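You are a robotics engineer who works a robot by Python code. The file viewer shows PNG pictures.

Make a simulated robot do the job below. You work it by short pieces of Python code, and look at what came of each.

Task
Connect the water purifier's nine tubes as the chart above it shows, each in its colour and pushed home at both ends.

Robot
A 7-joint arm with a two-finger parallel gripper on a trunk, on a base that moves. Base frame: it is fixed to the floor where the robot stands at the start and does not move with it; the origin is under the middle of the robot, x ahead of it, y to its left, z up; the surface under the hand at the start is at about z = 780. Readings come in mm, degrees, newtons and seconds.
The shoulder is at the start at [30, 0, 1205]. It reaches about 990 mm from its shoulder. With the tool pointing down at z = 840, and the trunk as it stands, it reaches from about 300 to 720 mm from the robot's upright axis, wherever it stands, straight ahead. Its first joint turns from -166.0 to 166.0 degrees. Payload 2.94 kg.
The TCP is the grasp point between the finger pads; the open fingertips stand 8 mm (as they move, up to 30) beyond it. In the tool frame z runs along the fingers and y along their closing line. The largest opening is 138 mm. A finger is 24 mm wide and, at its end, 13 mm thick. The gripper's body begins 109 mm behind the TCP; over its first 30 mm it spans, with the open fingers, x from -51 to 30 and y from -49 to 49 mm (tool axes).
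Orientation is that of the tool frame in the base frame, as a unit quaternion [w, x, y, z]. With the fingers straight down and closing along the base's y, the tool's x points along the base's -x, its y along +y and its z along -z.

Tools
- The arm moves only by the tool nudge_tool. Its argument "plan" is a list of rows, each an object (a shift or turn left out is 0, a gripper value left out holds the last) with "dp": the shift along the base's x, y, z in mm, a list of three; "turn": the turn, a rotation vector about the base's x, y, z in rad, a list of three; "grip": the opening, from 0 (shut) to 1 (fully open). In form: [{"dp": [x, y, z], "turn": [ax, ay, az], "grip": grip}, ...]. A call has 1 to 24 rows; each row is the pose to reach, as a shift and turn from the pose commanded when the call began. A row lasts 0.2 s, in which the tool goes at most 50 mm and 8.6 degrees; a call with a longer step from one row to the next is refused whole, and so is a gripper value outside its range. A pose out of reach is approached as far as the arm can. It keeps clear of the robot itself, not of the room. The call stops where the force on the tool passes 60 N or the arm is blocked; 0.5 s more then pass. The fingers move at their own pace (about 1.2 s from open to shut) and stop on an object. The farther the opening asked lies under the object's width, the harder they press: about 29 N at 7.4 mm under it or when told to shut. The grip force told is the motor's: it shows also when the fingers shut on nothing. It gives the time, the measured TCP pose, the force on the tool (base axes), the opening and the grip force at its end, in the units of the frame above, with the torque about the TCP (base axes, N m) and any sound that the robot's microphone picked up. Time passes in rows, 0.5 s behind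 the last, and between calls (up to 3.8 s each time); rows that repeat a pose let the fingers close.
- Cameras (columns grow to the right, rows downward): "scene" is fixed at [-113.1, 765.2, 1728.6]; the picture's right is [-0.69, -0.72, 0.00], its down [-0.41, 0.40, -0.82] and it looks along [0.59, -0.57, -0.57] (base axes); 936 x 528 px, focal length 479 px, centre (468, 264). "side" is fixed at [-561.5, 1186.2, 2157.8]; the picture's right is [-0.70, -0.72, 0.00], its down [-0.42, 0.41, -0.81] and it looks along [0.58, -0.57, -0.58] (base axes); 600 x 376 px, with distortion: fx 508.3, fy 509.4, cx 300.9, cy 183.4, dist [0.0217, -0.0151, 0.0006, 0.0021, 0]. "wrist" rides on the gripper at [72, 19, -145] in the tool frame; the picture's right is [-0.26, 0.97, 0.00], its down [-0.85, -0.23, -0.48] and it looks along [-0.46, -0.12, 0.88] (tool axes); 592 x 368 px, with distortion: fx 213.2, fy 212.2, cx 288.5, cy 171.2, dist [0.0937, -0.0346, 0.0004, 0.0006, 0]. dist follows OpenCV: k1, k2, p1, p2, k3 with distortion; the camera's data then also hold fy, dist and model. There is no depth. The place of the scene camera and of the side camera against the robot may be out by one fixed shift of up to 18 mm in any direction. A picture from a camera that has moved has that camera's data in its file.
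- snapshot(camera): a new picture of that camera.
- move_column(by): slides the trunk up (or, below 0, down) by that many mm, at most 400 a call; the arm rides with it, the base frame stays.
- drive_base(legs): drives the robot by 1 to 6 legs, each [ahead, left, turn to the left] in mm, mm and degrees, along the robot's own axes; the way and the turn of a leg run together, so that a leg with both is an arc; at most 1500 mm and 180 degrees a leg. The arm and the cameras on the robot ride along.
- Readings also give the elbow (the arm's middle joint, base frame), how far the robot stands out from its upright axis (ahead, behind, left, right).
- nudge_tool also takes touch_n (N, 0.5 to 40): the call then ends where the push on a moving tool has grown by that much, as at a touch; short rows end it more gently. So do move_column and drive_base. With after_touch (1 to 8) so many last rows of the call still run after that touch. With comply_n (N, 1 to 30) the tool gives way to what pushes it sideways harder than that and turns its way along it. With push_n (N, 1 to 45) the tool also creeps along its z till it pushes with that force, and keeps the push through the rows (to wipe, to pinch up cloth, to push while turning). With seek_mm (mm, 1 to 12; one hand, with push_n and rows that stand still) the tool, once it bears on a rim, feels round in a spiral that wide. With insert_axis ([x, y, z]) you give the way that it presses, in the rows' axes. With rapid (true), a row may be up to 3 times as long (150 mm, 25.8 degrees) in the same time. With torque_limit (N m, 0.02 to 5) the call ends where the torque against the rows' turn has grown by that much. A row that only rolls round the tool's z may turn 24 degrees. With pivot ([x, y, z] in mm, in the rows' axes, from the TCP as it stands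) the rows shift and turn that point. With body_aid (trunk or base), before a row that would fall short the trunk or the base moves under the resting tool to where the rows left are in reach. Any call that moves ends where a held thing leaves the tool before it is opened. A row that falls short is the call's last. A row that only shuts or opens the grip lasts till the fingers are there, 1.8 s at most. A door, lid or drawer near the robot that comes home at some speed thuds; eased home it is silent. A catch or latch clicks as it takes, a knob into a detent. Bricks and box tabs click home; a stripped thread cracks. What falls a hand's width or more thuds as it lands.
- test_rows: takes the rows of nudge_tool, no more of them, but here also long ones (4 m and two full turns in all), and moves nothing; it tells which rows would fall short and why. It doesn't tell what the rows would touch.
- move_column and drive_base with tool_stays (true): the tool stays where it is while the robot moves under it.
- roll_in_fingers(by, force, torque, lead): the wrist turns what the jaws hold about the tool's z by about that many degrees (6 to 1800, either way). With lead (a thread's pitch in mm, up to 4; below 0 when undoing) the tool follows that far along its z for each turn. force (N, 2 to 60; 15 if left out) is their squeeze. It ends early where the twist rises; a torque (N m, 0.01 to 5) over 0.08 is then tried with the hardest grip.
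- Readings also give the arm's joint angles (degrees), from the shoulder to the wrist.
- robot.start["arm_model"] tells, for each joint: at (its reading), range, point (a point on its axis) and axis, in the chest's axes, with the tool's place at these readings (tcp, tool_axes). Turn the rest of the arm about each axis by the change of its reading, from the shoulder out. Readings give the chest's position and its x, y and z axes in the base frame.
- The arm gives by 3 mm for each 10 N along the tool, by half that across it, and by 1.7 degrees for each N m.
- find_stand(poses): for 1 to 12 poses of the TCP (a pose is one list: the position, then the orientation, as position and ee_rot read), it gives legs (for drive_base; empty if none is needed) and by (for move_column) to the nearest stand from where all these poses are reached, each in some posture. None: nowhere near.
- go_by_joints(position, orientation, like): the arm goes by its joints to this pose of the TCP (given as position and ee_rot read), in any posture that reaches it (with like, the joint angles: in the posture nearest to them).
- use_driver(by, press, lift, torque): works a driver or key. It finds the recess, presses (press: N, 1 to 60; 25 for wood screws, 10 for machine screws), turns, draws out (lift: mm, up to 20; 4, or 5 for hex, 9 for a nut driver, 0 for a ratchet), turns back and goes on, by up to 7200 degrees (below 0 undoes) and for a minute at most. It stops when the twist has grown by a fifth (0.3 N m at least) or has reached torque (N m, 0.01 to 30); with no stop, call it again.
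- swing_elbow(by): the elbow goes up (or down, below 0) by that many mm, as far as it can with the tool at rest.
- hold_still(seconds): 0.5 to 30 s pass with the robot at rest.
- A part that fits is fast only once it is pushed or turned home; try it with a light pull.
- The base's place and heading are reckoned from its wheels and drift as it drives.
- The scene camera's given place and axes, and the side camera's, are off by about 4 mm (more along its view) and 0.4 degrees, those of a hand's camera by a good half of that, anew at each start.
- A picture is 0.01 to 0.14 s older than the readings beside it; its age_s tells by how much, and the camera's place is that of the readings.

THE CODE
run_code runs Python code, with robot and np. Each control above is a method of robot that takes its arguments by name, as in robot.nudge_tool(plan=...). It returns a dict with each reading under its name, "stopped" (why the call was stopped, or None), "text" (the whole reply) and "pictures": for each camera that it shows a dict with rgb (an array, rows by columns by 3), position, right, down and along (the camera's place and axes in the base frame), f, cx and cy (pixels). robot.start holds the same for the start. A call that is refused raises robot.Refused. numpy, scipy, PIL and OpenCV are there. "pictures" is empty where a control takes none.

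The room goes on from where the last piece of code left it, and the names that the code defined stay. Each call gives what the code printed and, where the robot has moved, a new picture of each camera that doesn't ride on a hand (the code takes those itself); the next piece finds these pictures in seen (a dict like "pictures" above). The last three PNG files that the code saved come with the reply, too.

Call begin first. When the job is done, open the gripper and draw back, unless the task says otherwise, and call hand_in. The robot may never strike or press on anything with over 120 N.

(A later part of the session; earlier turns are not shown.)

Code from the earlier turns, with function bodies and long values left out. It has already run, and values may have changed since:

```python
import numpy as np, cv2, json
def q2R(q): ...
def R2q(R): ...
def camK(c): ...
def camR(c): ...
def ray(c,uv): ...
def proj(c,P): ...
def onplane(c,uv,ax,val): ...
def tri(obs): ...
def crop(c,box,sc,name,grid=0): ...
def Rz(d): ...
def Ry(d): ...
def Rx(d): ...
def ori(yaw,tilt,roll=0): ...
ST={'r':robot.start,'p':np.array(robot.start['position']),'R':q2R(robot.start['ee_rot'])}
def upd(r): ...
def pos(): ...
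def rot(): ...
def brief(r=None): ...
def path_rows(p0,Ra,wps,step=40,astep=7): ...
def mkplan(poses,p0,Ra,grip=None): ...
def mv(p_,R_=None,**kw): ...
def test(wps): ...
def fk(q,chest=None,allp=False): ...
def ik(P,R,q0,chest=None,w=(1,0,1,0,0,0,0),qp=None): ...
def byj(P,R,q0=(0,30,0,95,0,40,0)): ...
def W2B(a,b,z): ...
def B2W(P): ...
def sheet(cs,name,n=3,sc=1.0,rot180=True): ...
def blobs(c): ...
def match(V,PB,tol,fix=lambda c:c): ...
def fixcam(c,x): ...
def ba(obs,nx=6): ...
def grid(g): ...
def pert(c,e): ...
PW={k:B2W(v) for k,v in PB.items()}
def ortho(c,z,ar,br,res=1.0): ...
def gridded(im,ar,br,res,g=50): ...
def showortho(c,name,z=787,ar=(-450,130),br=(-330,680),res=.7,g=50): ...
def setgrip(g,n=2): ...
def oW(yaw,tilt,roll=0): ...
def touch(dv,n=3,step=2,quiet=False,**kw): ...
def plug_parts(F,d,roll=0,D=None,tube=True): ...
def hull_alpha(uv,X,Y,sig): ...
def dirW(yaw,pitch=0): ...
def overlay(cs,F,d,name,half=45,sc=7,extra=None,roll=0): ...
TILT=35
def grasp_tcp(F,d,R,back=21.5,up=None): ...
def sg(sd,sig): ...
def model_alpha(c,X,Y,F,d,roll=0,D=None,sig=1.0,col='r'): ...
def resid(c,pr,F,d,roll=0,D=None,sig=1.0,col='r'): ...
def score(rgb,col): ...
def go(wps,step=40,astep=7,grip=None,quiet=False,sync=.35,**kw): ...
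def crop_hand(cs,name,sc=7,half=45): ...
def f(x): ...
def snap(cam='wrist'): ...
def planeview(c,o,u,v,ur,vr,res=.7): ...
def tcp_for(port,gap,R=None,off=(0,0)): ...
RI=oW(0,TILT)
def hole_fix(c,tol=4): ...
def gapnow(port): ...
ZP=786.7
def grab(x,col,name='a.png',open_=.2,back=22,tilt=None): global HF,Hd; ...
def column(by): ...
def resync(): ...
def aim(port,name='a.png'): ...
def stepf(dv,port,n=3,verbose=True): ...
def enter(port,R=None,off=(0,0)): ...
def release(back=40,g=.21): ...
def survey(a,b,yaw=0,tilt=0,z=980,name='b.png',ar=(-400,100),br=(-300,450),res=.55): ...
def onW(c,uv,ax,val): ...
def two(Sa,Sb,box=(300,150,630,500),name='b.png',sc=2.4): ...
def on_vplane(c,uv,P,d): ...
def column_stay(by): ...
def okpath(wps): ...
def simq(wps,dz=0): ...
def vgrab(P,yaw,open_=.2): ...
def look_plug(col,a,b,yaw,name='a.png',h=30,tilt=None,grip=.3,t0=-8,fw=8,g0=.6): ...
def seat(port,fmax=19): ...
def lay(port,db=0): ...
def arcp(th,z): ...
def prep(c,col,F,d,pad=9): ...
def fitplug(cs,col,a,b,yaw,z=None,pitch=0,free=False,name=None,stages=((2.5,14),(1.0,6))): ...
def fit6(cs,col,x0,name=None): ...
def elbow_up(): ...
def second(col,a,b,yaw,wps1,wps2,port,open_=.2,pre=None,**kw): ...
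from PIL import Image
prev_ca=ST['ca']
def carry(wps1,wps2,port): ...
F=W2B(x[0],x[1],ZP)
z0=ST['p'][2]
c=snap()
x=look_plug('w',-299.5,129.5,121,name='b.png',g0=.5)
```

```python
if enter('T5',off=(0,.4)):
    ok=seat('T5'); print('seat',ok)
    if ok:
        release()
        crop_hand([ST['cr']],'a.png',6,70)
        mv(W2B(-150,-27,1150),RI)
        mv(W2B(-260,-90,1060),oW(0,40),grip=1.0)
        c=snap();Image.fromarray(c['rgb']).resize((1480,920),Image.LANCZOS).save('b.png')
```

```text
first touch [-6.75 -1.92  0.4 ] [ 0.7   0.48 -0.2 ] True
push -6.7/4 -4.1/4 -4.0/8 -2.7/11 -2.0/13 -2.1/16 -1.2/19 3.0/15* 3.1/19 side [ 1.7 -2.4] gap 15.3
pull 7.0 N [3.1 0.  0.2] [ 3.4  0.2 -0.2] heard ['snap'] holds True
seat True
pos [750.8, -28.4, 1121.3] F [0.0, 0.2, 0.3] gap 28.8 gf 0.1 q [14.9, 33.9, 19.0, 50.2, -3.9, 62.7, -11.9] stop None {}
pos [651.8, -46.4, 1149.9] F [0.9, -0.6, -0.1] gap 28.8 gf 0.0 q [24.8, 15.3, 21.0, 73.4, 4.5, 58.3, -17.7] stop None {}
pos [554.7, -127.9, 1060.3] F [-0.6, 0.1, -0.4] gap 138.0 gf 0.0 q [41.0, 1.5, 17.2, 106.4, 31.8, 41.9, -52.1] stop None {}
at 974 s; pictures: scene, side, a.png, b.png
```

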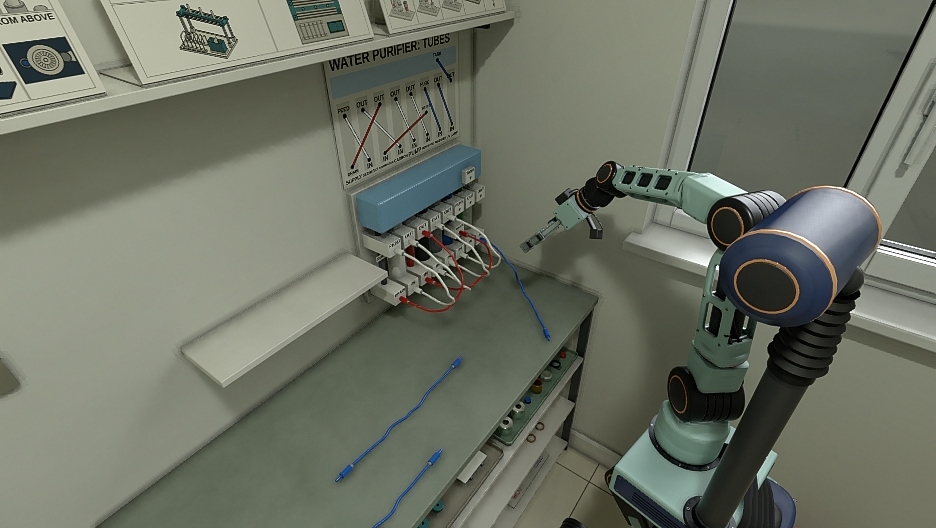

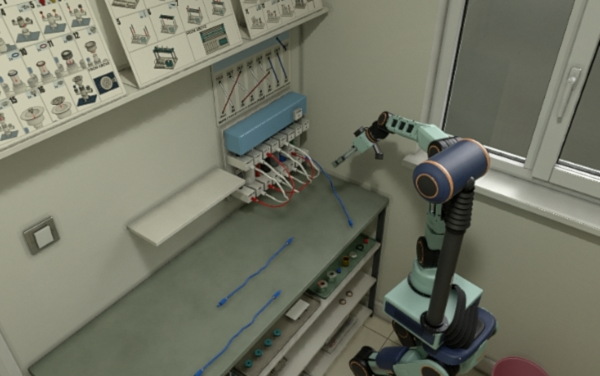

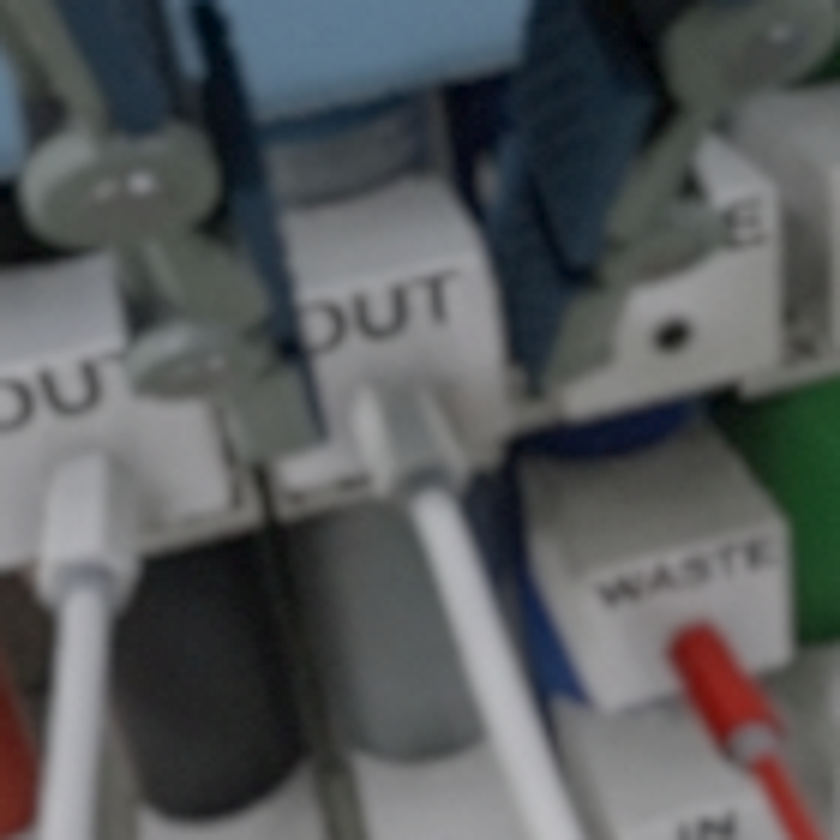

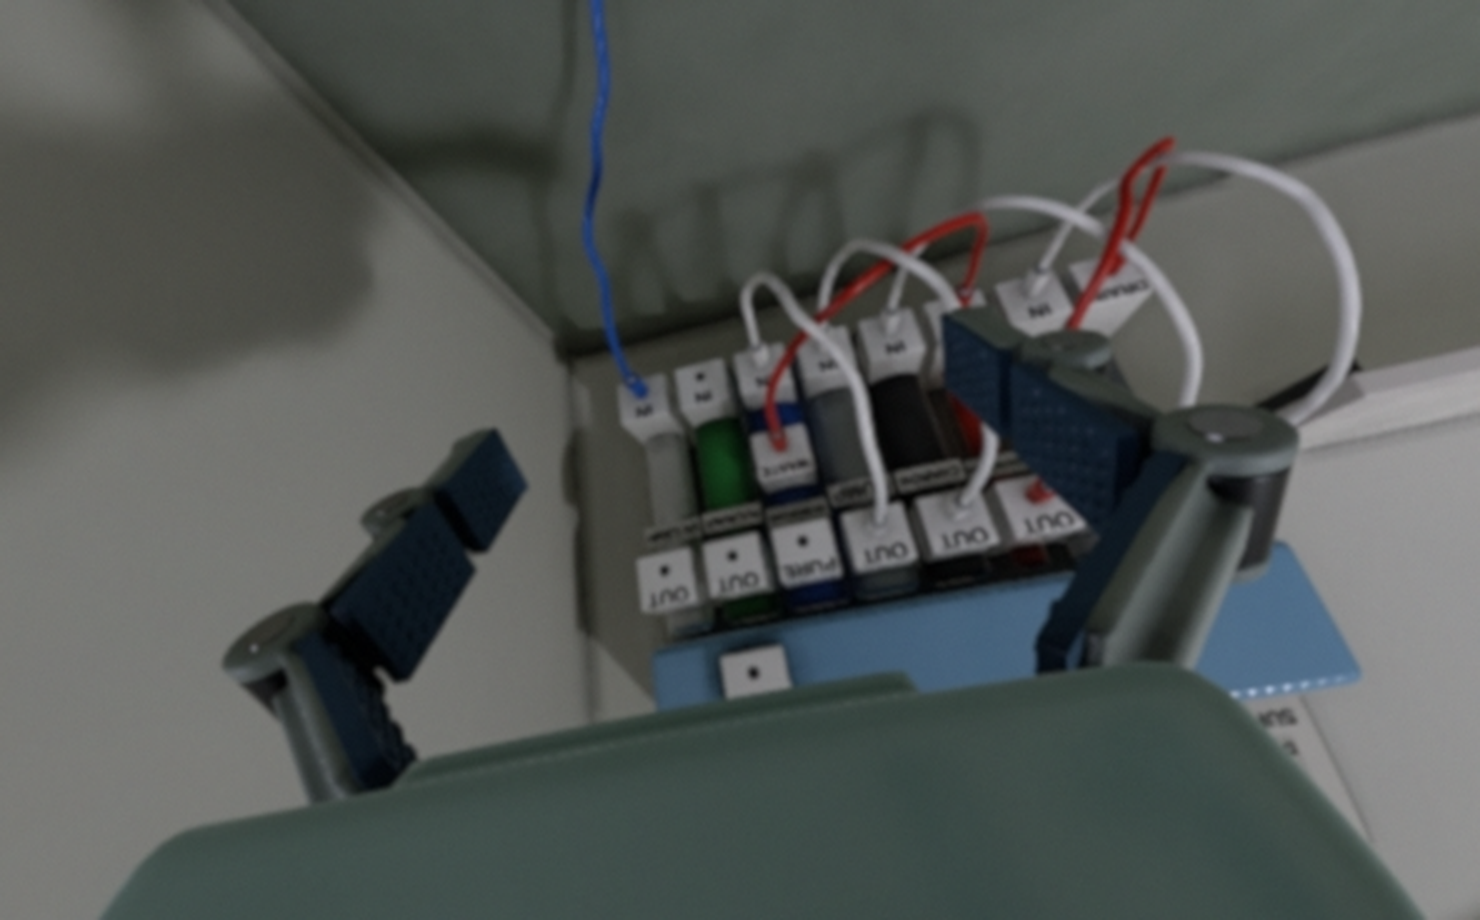

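```python
wps=[(W2B(-270,50,1060),oW(-10,10)),(W2B(-310,300,1000),oW(-60,-5)),(W2B(-327,430,930),oW(-90,-5))]
simq(wps);assert okpath(wps)
go(wps,grip=.6)
x=look_plug('b',-327,439,-90,name='b.png')
print(B2W(ST['r']['elbow']))
```

```text
sim min j2 1 end [-43.  23.  -0.  89.   5.  65. 121.]
pos [396.2, 372.5, 930.6] F [-0.1, -0.9, -1.3] gap 82.6 gf 0.0 q [-23.5, 25.2, 26.8, 89.0, -7.9, 65.6, 131.1] stop None {}
pos [393.3, 374.1, 871.0] F [-0.3, 0.0, -0.1] gap 82.6 gf 0.1 q [-20.5, 28.1, 28.6, 96.3, -7.7, 54.2, 130.0] stop None {}
v0 [-327.53  438.13  -89.07  786.7     0.  ]
pos [390.9, 410.5, 841.1] F [-0.2, 0.2, 0.9] gap 41.5 gf 0.0 q [-53.2, 56.0, 13.6, 56.2, -31.6, 98.1, 146.4] stop None {}
both [-327.58  437.47  -89.09  786.7     0.  ]
[-528.51  345.84 1160.6 ]
at 981 s; pictures: scene, side, b.png
```

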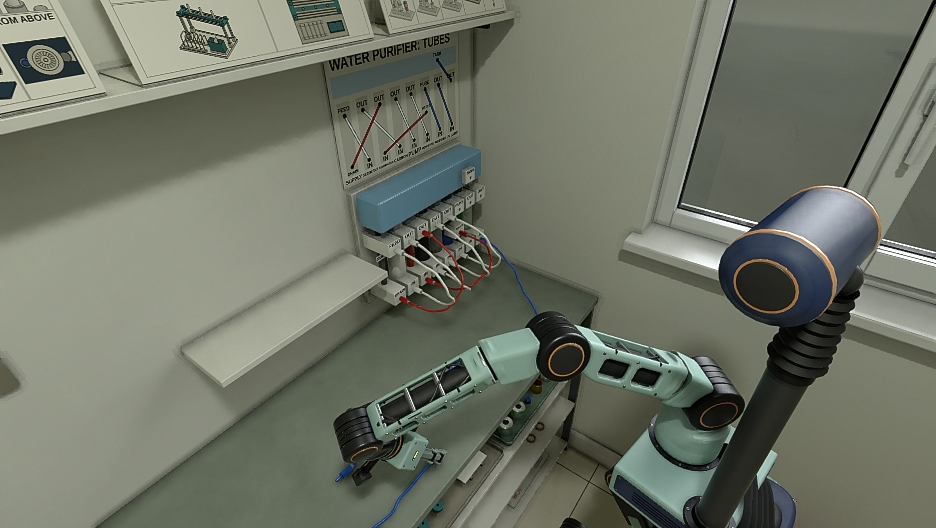

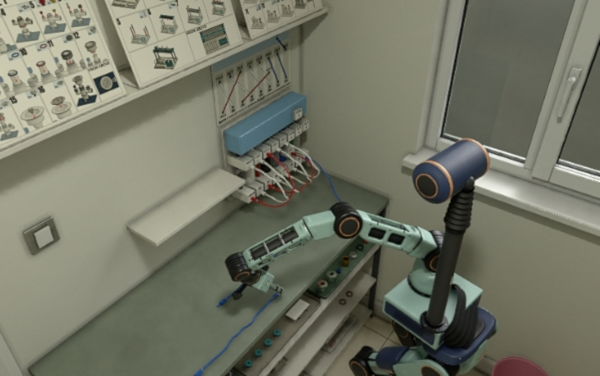

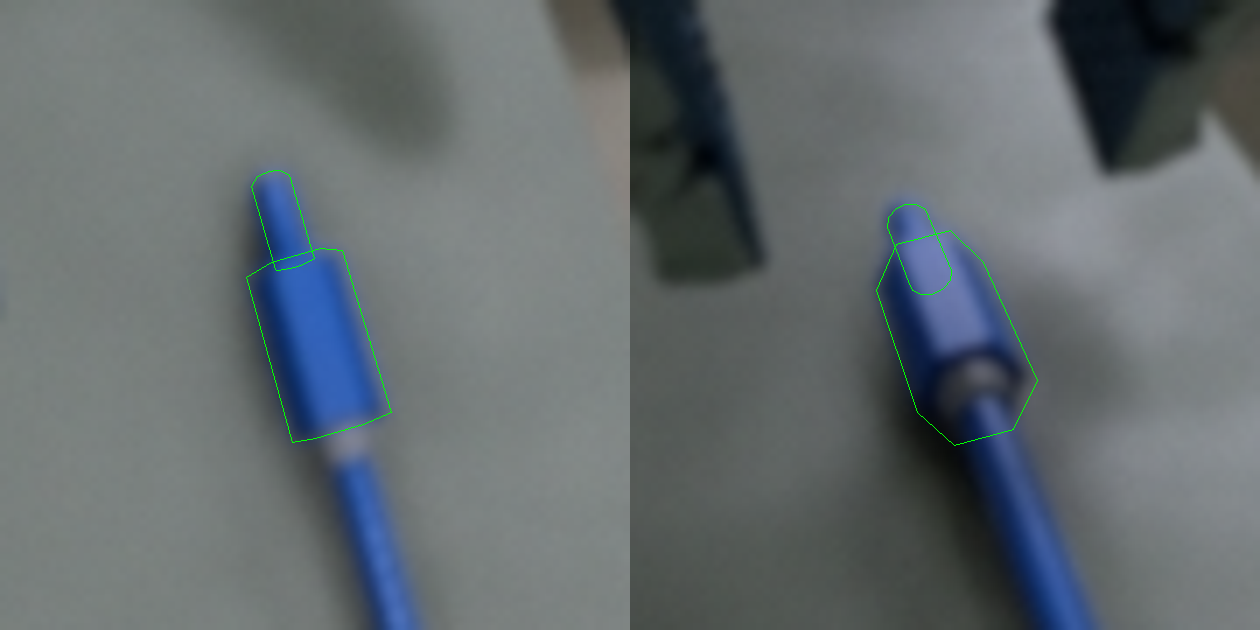

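```python
grab(x,'b',back=22.5,name='g.png')
mv(ST['p']+[0,0,25],step=10,quiet=True)
mv(W2B(-295,440,900),oW(-80,30),step=15,astep=4)
column(150)
wps=[(W2B(-280,400,1160),oW(-65,20)),(W2B(-270,330,1240),oW(-55,12))]
print(simq(wps));assert okpath(wps)
go(wps,step=15,astep=4)
print(B2W(ST['r']['elbow']),ST['r']['chest position'])
```

```text
pos [389.8, 410.7, 811.5] F [-0.3, 0.3, 0.3] gap 27.7 gf 0.0 q [-53.3, 57.6, 13.1, 58.2, -31.5, 94.4, 148.1] stop stopped in row 7: the force on the tool changed by as much as was asked; the commanded pose now lies on the row's line, as far along as the tool got {}
touch height err 1.3616734794067042
pos [389.7, 410.7, 811.5] F [0.2, -0.7, -0.4] gap 15.1 gf 29.0 q [-53.6, 57.7, 12.9, 58.1, -31.7, 94.6, 148.3] stop None {}
HF [-9.99 -0.22 36.73]
pos [427.0, 389.6, 899.2] F [-0.5, -0.8, -0.4] gap 15.1 gf 29.0 q [-48.5, 46.5, 14.1, 62.4, -32.6, 93.2, 134.1] stop None {}
pos [426.4, 390.3, 1048.7] F [-0.6, 0.9, -0.3] gap 15.1 gf 28.8 q [-48.0, 46.5, 15.1, 62.1, -33.3, 93.7, 134.3] stop None {}
sim min j2 22 end [-39.  22.  -0.  65. -12.  92.  83.]
22.367592351390915
pos [471.1, 286.3, 1241.7] F [-0.1, -0.4, 0.1] gap 15.1 gf 29.0 q [-25.6, 23.1, 21.2, 64.8, -20.4, 93.0, 88.7] stop None {}
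[-591.9  185.  1448.7] [-0.5, -0.0, 1134.0]
at 995 s; pictures: scene, side, g.png
```

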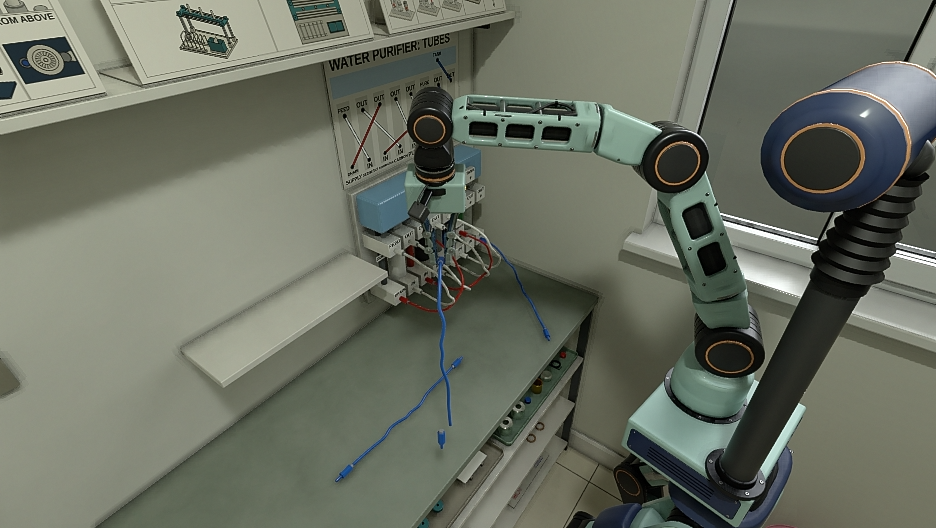

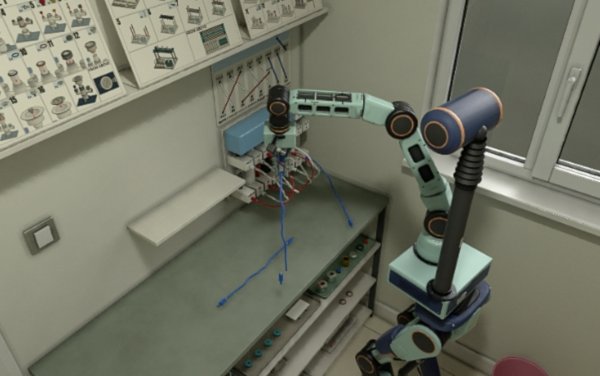

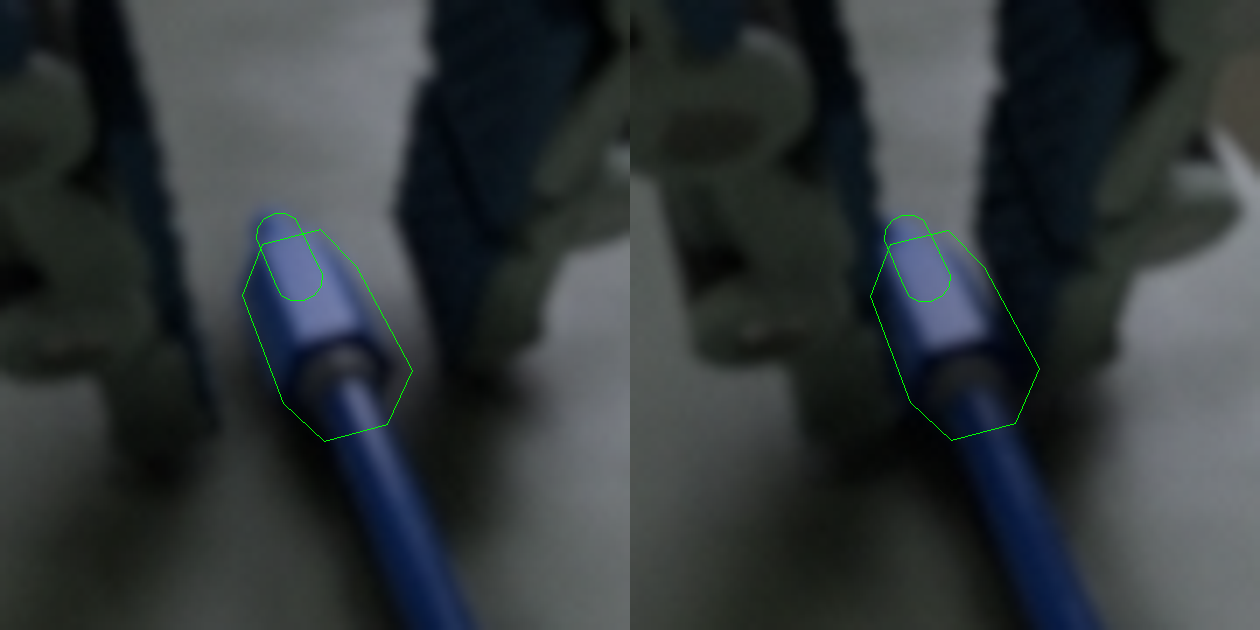

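```python
S1=snap('scene')
upd(robot.hold_still(seconds=4))
S2=snap('scene');two(S1,S2,box=(370,230,520,480),name='c.png',sc=4)
```

```text
at 1003 s; pictures: scene, side, c.png
```

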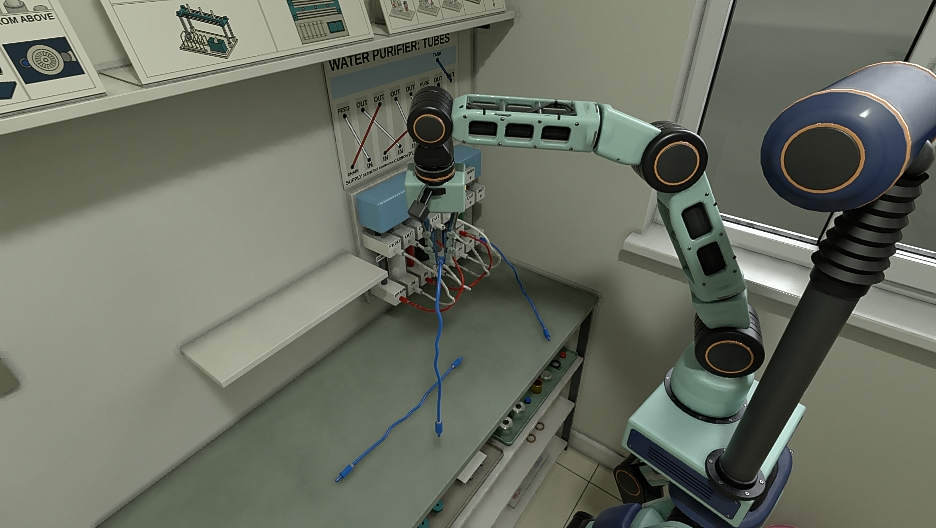

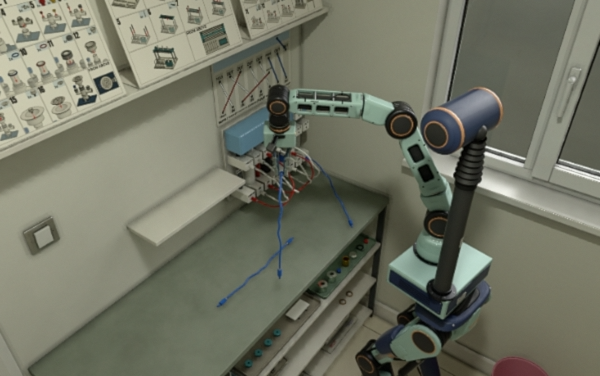

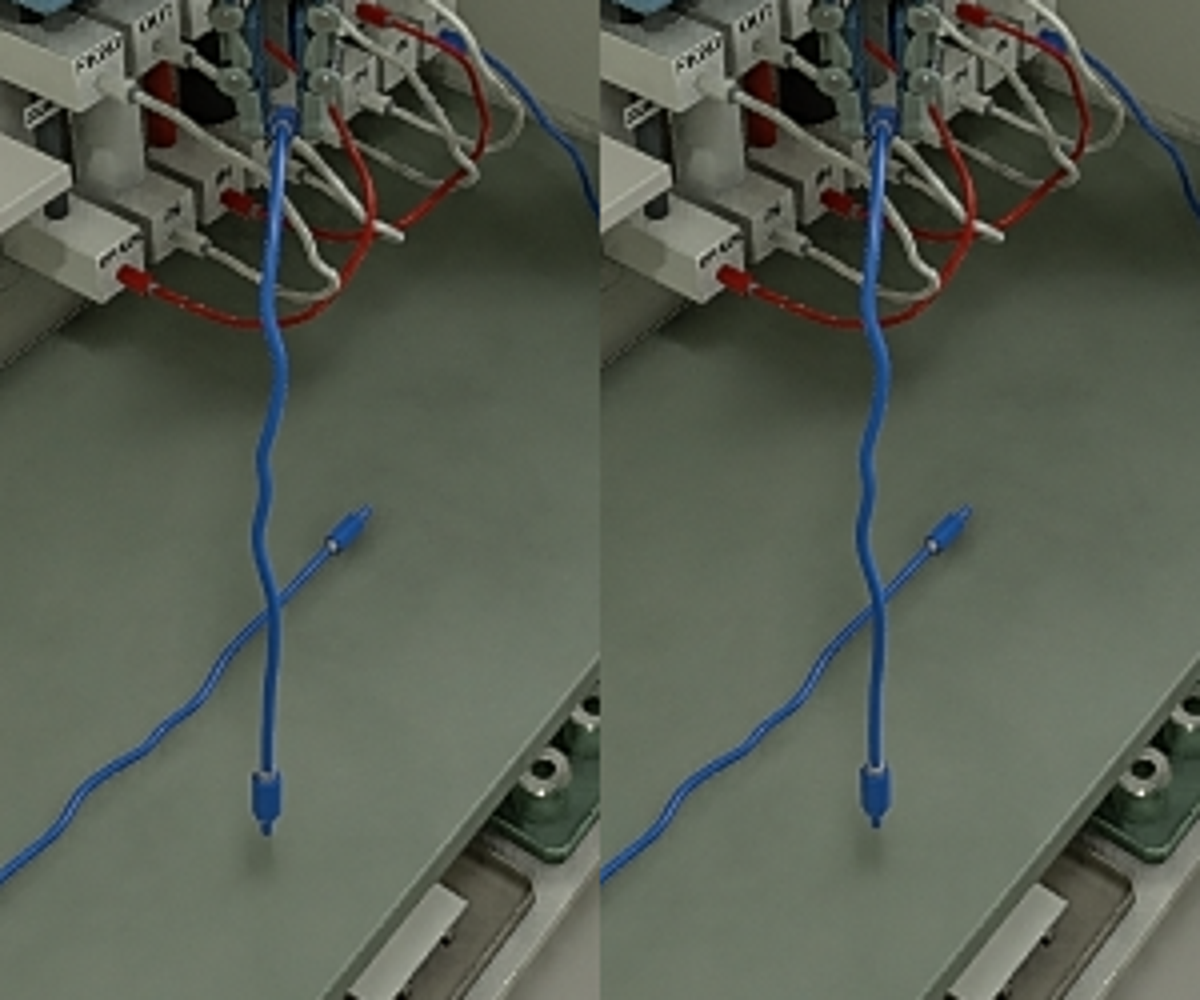

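```python
wps=[(W2B(-258,150,1230),oW(-48,12)),(W2B(-248,-20,1215),oW(-45,12)),(W2B(-248,-20,1200),oW(-45,12))]
print(simq(wps));assert okpath(wps)
go(wps,step=12,astep=4)
upd(robot.hold_still(seconds=4))
print(B2W(ST['r']['elbow']))
S2=snap('scene');two(S2,S2,box=(430,170,620,420),name='c.png',sc=3)
```

```text
sim min j2 12 end [ 3. 15.  0. 82. -7. 73. 33.]
12.244968759108126
pos [555.5, -56.2, 1198.4] F [0.2, 0.4, -0.6] gap 15.1 gf 28.5 q [11.4, 15.1, 11.0, 82.3, -10.1, 72.8, 35.9] stop None {}
[-630.93   88.57 1474.2 ]
at 1014 s; pictures: scene, side, c.png
```

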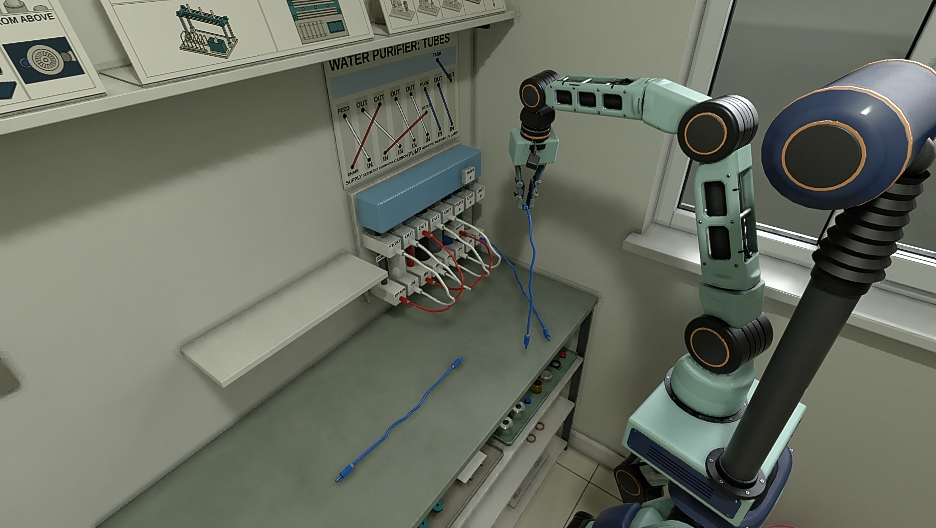

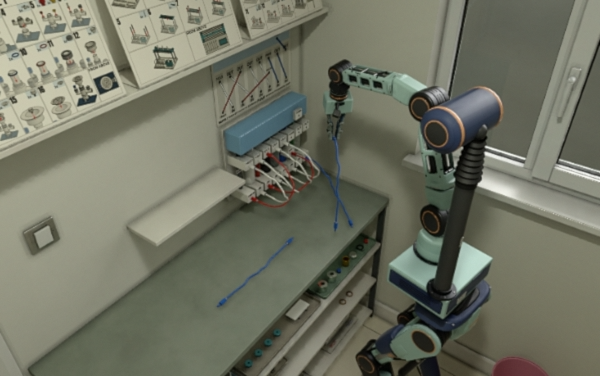

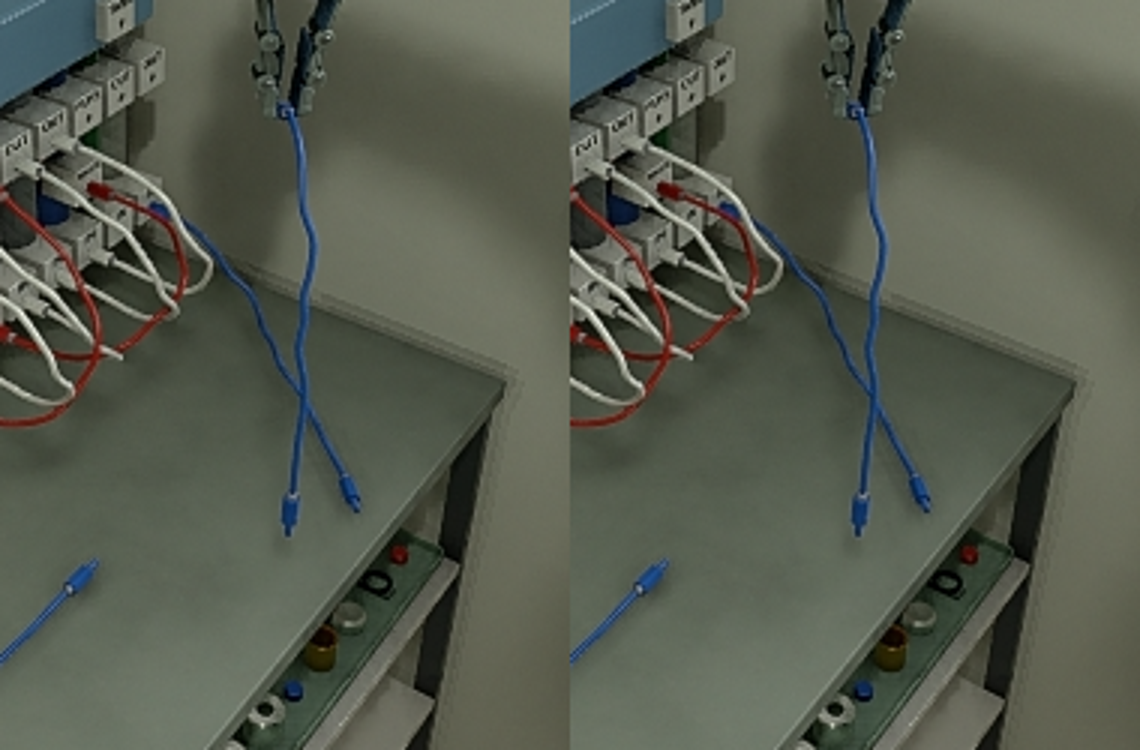

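```python
b=PW['B7'][1];db=24
wps=[(W2B(-248,b+90+db,1155),oW(-45,14)),(W2B(-232,b+68+db,1120),oW(-45,22)),(W2B(-212,b+34+db*.6,1075),oW(-42,32))]
go(wps,step=10,astep=3)
column_stay(985-ST['r']['chest position'][2])
S1=snap('scene')
wps=[(W2B(-180,b-4,1005),oW(-26,TILT)),(W2B(-130,b-4,950),oW(-10,TILT)),(W2B(-92,b,935),RI),(tcp_for('B7',45),RI)]
assert okpath(wps);go(wps,step=12,astep=4)
print('elbow',B2W(ST['r']['elbow']))
S2=snap('scene');two(S1,S2,box=(400,150,650,420),name='c.png',sc=3)
aim('B7')
crop_hand([prev_ca,ST['ca']],'b.png',6,50)
```

```text
pos [600.6, -113.8, 1073.9] F [-0.1, 1.0, 0.0] gap 15.1 gf 29.0 q [7.8, 17.3, 3.7, 105.8, -30.0, 31.7, 49.5] stop None {}
pos [601.2, -114.0, 1077.1] F [-0.5, -0.1, -0.5] gap 15.1 gf 29.1 q [12.8, 10.7, 9.6, 89.0, -20.4, 53.4, 36.3] stop None {}
pos [744.3, -136.0, 933.4] F [0.6, -0.2, -0.2] gap 15.1 gf 29.0 q [32.4, 39.9, 26.6, 73.9, -3.1, 37.1, -24.4] stop None {}
elbow [-555.78  -33.41 1240.7 ]
holes 0 true-cmd in W [-0.45  0.81  0.71]
at 1026 s; pictures: scene, side, c.png, a.png, b.png
```

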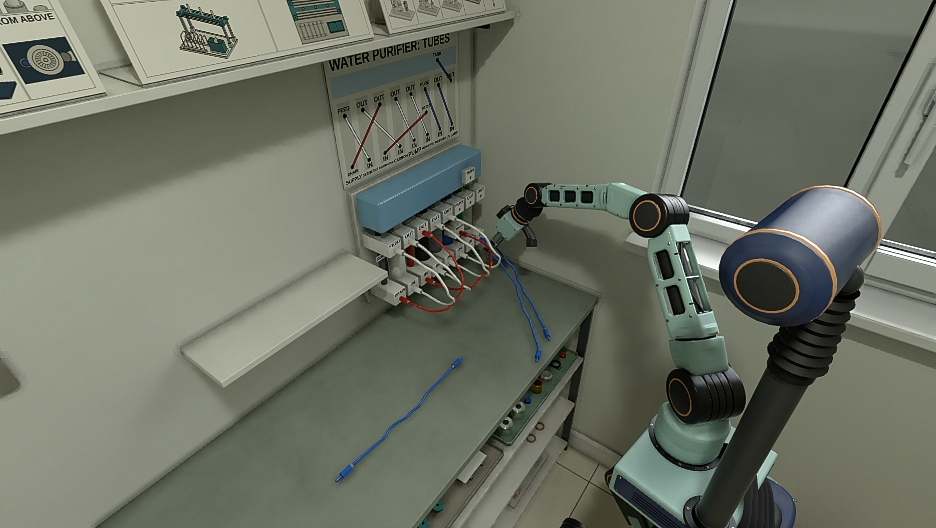

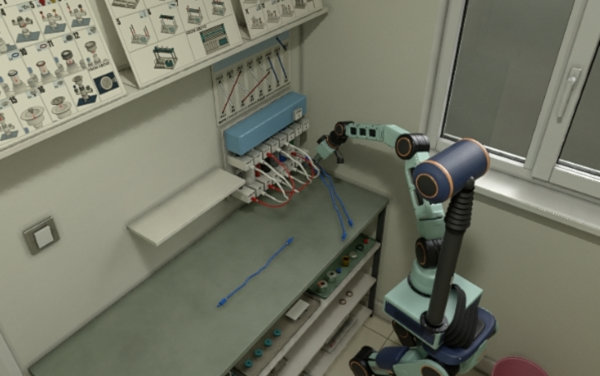

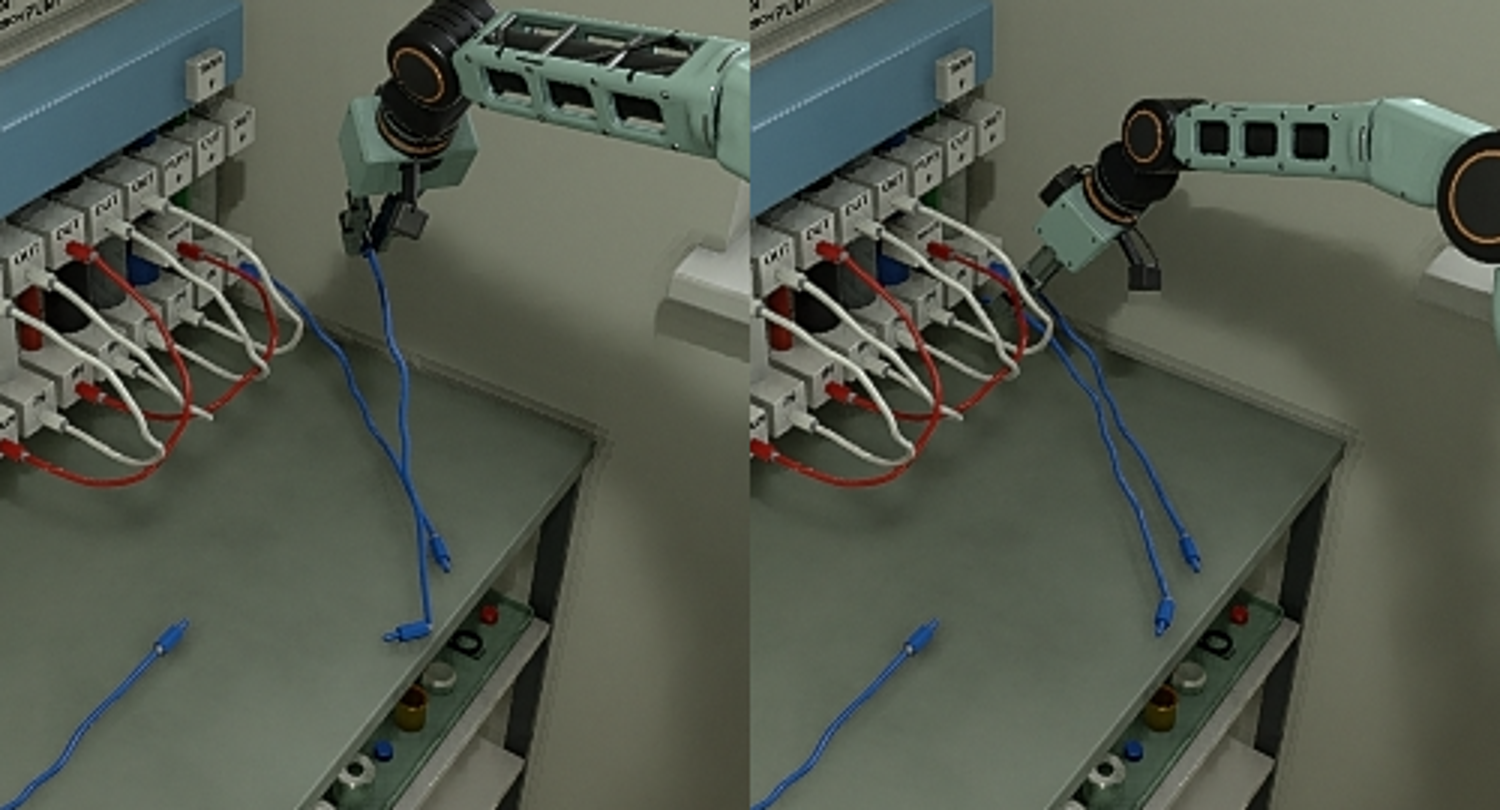

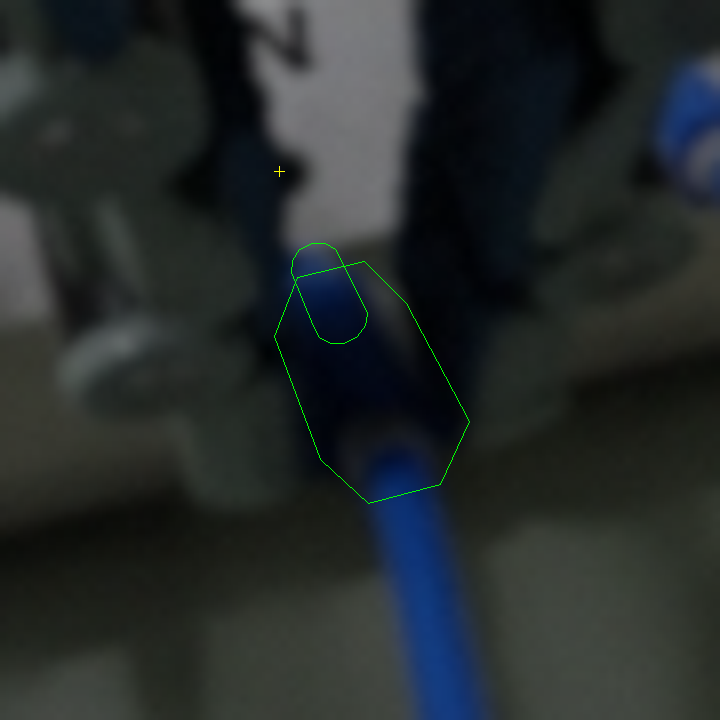

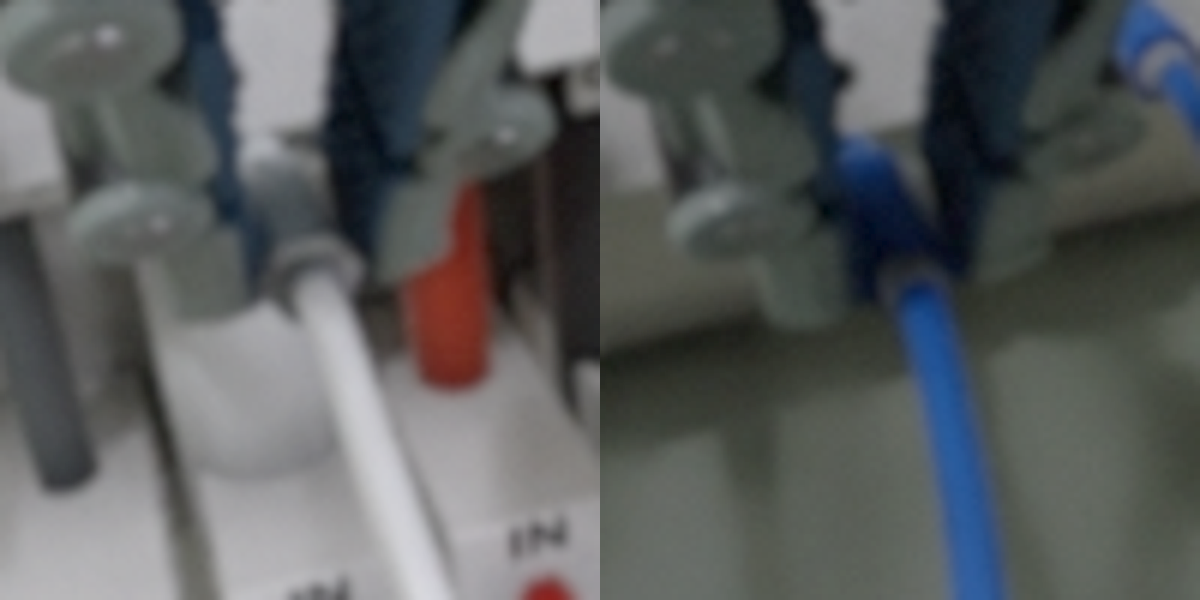

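```python
if enter('B7',off=(-.3,.3)):
    ok=seat('B7'); print('seat',ok)
    if ok:
        release()
        crop_hand([ST['cr']],'a.png',6,70)
        go([(W2B(-130,-138,1010),RI),(W2B(-230,-130,1050),oW(0,25))],step=20)
        c=survey(-320,0,0,-5,z=980,br=(-250,250),ar=(-400,-100),res=.4)
```

```text
first touch [-10.45  -0.1   -1.74] [-1.66 -2.45  0.1 ] True
push -10.4/4 -6.0/4 -6.0/6 -5.1/10 -4.6/12 -0.4/11* 0.7/10 0.7/15 0.9/18 0.0/22 side [0.2 1.3] gap 15.1
pull 7.3 N [ 0.  -0.7 -0.7] [ 0.3 -1.9 -1.2] heard ['snap'] holds True
seat True
pos [765.7, -134.9, 965.0] F [-0.8, 1.1, -0.5] gap 28.7 gf 0.1 q [29.2, 41.7, 25.1, 64.7, -3.6, 43.6, -22.8] stop None {}
pos [592.3, -160.2, 1048.4] F [-0.5, -0.2, 0.0] gap 28.7 gf 0.1 q [43.9, 17.7, 28.4, 84.0, 4.1, 58.1, -29.9] stop None {}
pos [479.2, -48.6, 981.5] F [-0.8, -0.4, 0.2] gap 138.2 gf 0.0 q [27.3, 17.2, 27.9, 91.5, -9.3, 78.3, -7.8] stop None {}
at 1048 s; pictures: scene, side, a.png, b.png
```

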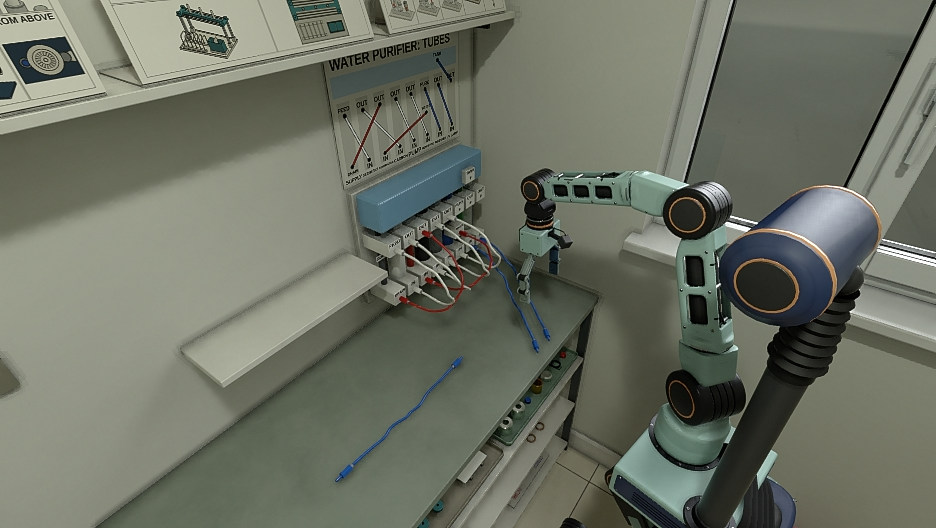

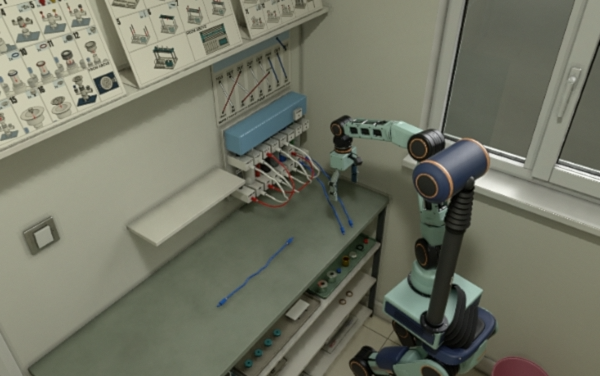

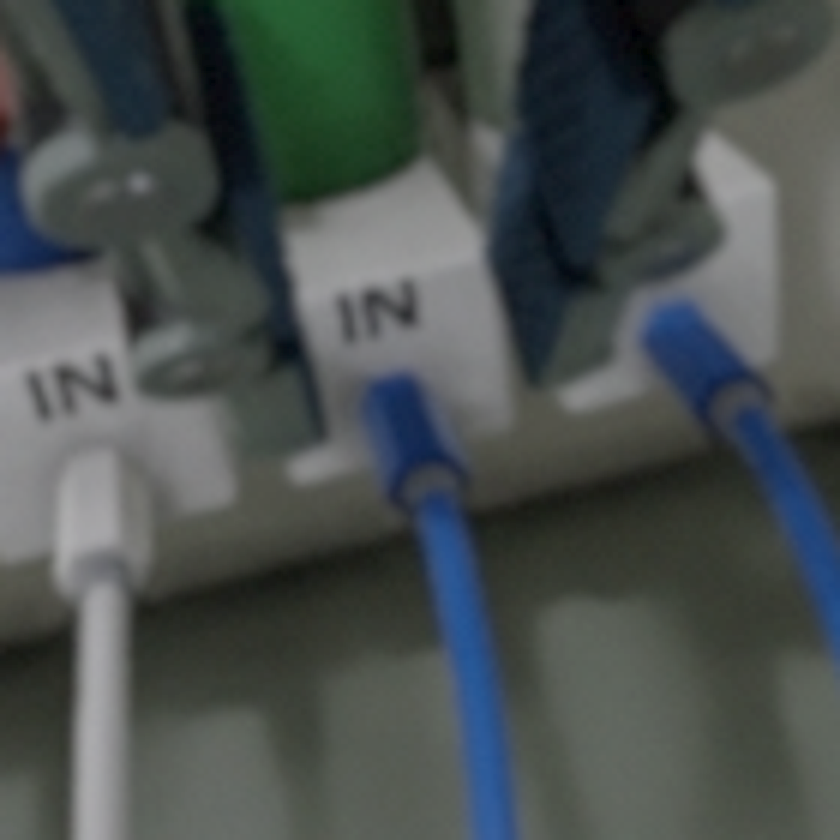

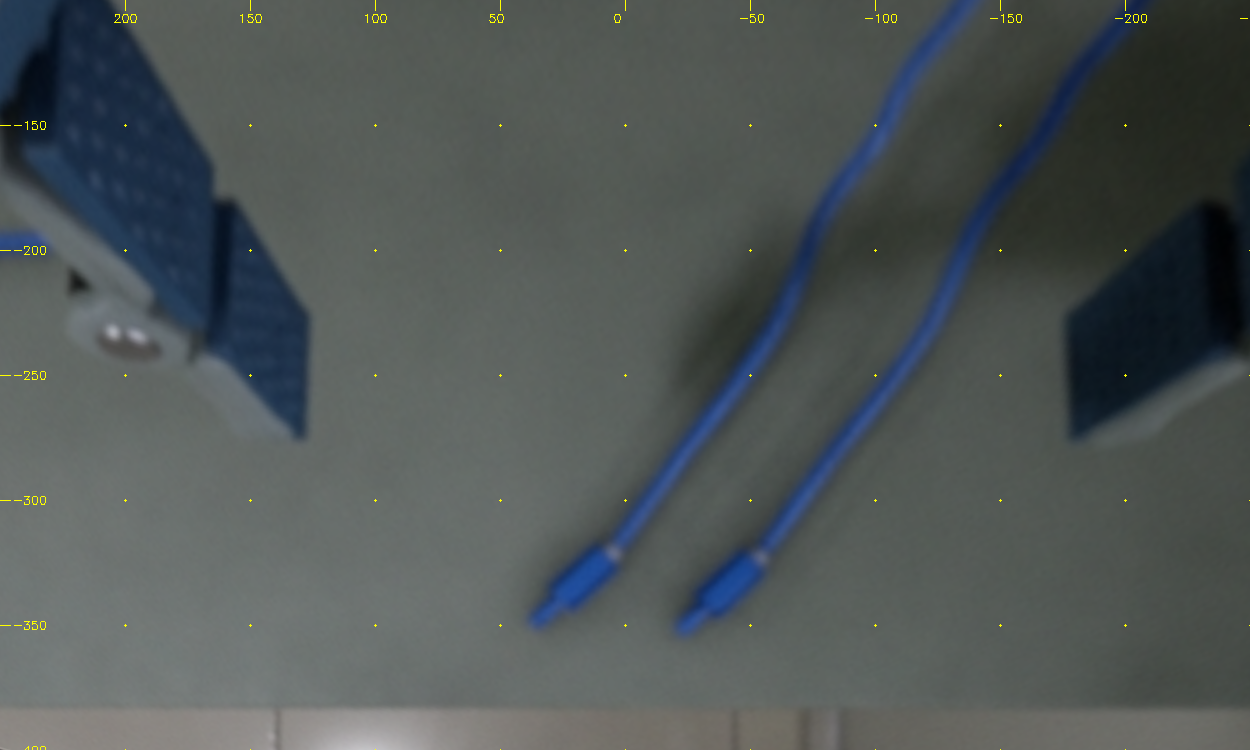

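```python
S=snap('scene')
Image.fromarray(S['rgb']).crop((580,170,740,310)).resize((960,840),Image.LANCZOS).save('a.png')
def rayW(c,u,v):
    d=np.array(c['right'])*(u-c['cx'])/c['f']+np.array(c['down'])*(v-c['cy'])/c['f']+np.array(c['along'])
    o=np.array(c['position']);return B2W(o),B2W(o+d)-B2W(o)
for u,v in [(641,224),(624,241),(598,297)]:
    o,d=rayW(S,u,v)
    print((u,v),[(o+d*(bb-o[1])/d[1]).round(0) for bb in (-290,-240,-200)])
```

```text
(641, 224) [array([-466., -290., 1068.]), array([-478., -240., 1095.]), array([-488., -200., 1116.])]
(624, 241) [array([-430., -290., 1002.]), array([-444., -240., 1031.]), array([-455., -200., 1054.])]
(598, 297) [array([-384., -290.,  781.]), array([-400., -240.,  820.]), array([-412., -200.,  850.])]
at 1048 s; pictures: a.png
```

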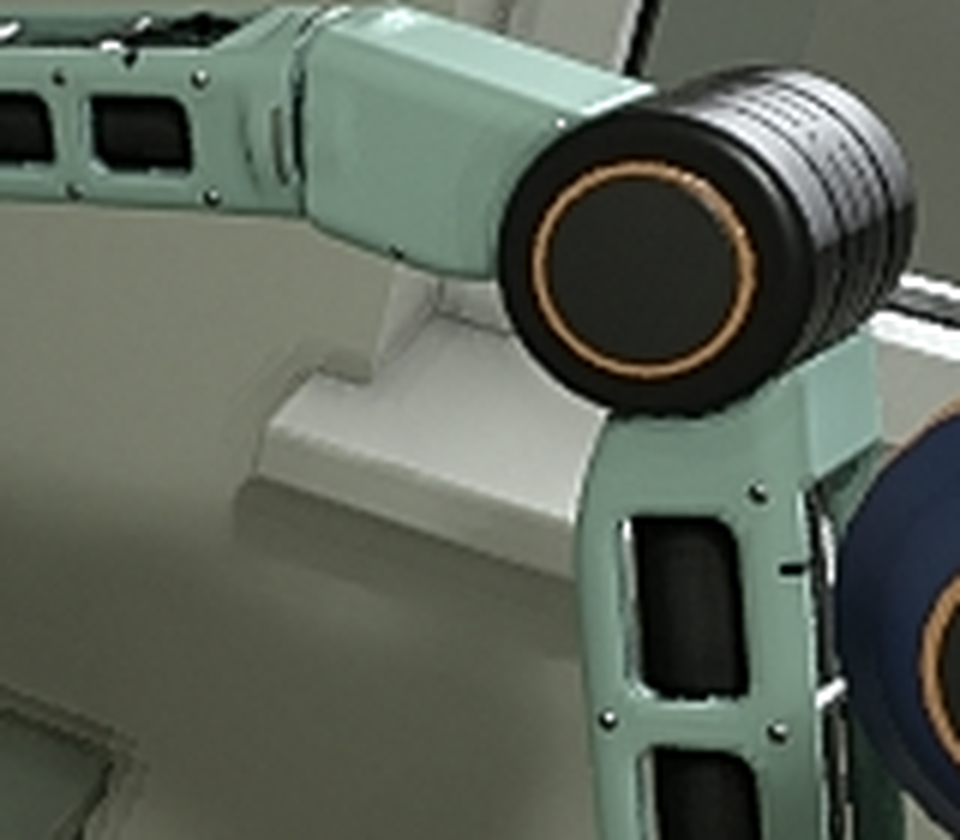

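```python
mv(W2B(-330,20,930),oW(90,-5),grip=.5)
elbow_up()
wps=[(W2B(-345,32,872),oW(134,-8)),(W2B(-320,5,842),oW(134,35)),(W2B(-320,5,811),oW(134,35))]
simq(wps);print(okpath(wps))
x=look_plug('b',-340,26,134,name='b.png',g0=.5)
print(B2W(ST['r']['elbow']))
```

```text
pos [467.9, -29.2, 927.8] F [0.9, 0.1, 0.5] gap 68.6 gf 0.1 q [37.7, 15.6, 43.3, 105.6, -17.4, 63.8, -87.7] stop None {}
elbow [-653.   96. 1329.] [10.4, 12.0, 11.0, 105.7, -8.0, 62.0, -96.4]
sim min j2 10 end [  13.   47.   -0.   79.   13.   88. -162.]
True
pos [449.7, -21.7, 870.7] F [0.6, 0.1, 0.1] gap 68.6 gf 0.1 q [14.4, 10.1, 16.0, 119.3, -11.1, 44.9, -135.9] stop None {}
v0 [-342.25   25.68  135.51  786.7     0.  ]
pos [475.8, -42.6, 842.0] F [-0.4, 0.0, 0.7] gap 41.4 gf 0.1 q [23.4, 45.1, 17.0, 77.9, 3.1, 90.2, -154.3] stop None {}
both [-342.73   26.5   136.88  786.7     0.  ]
[-515.42  -19.61 1213.7 ]
at 1056 s; pictures: scene, side, b.png
```

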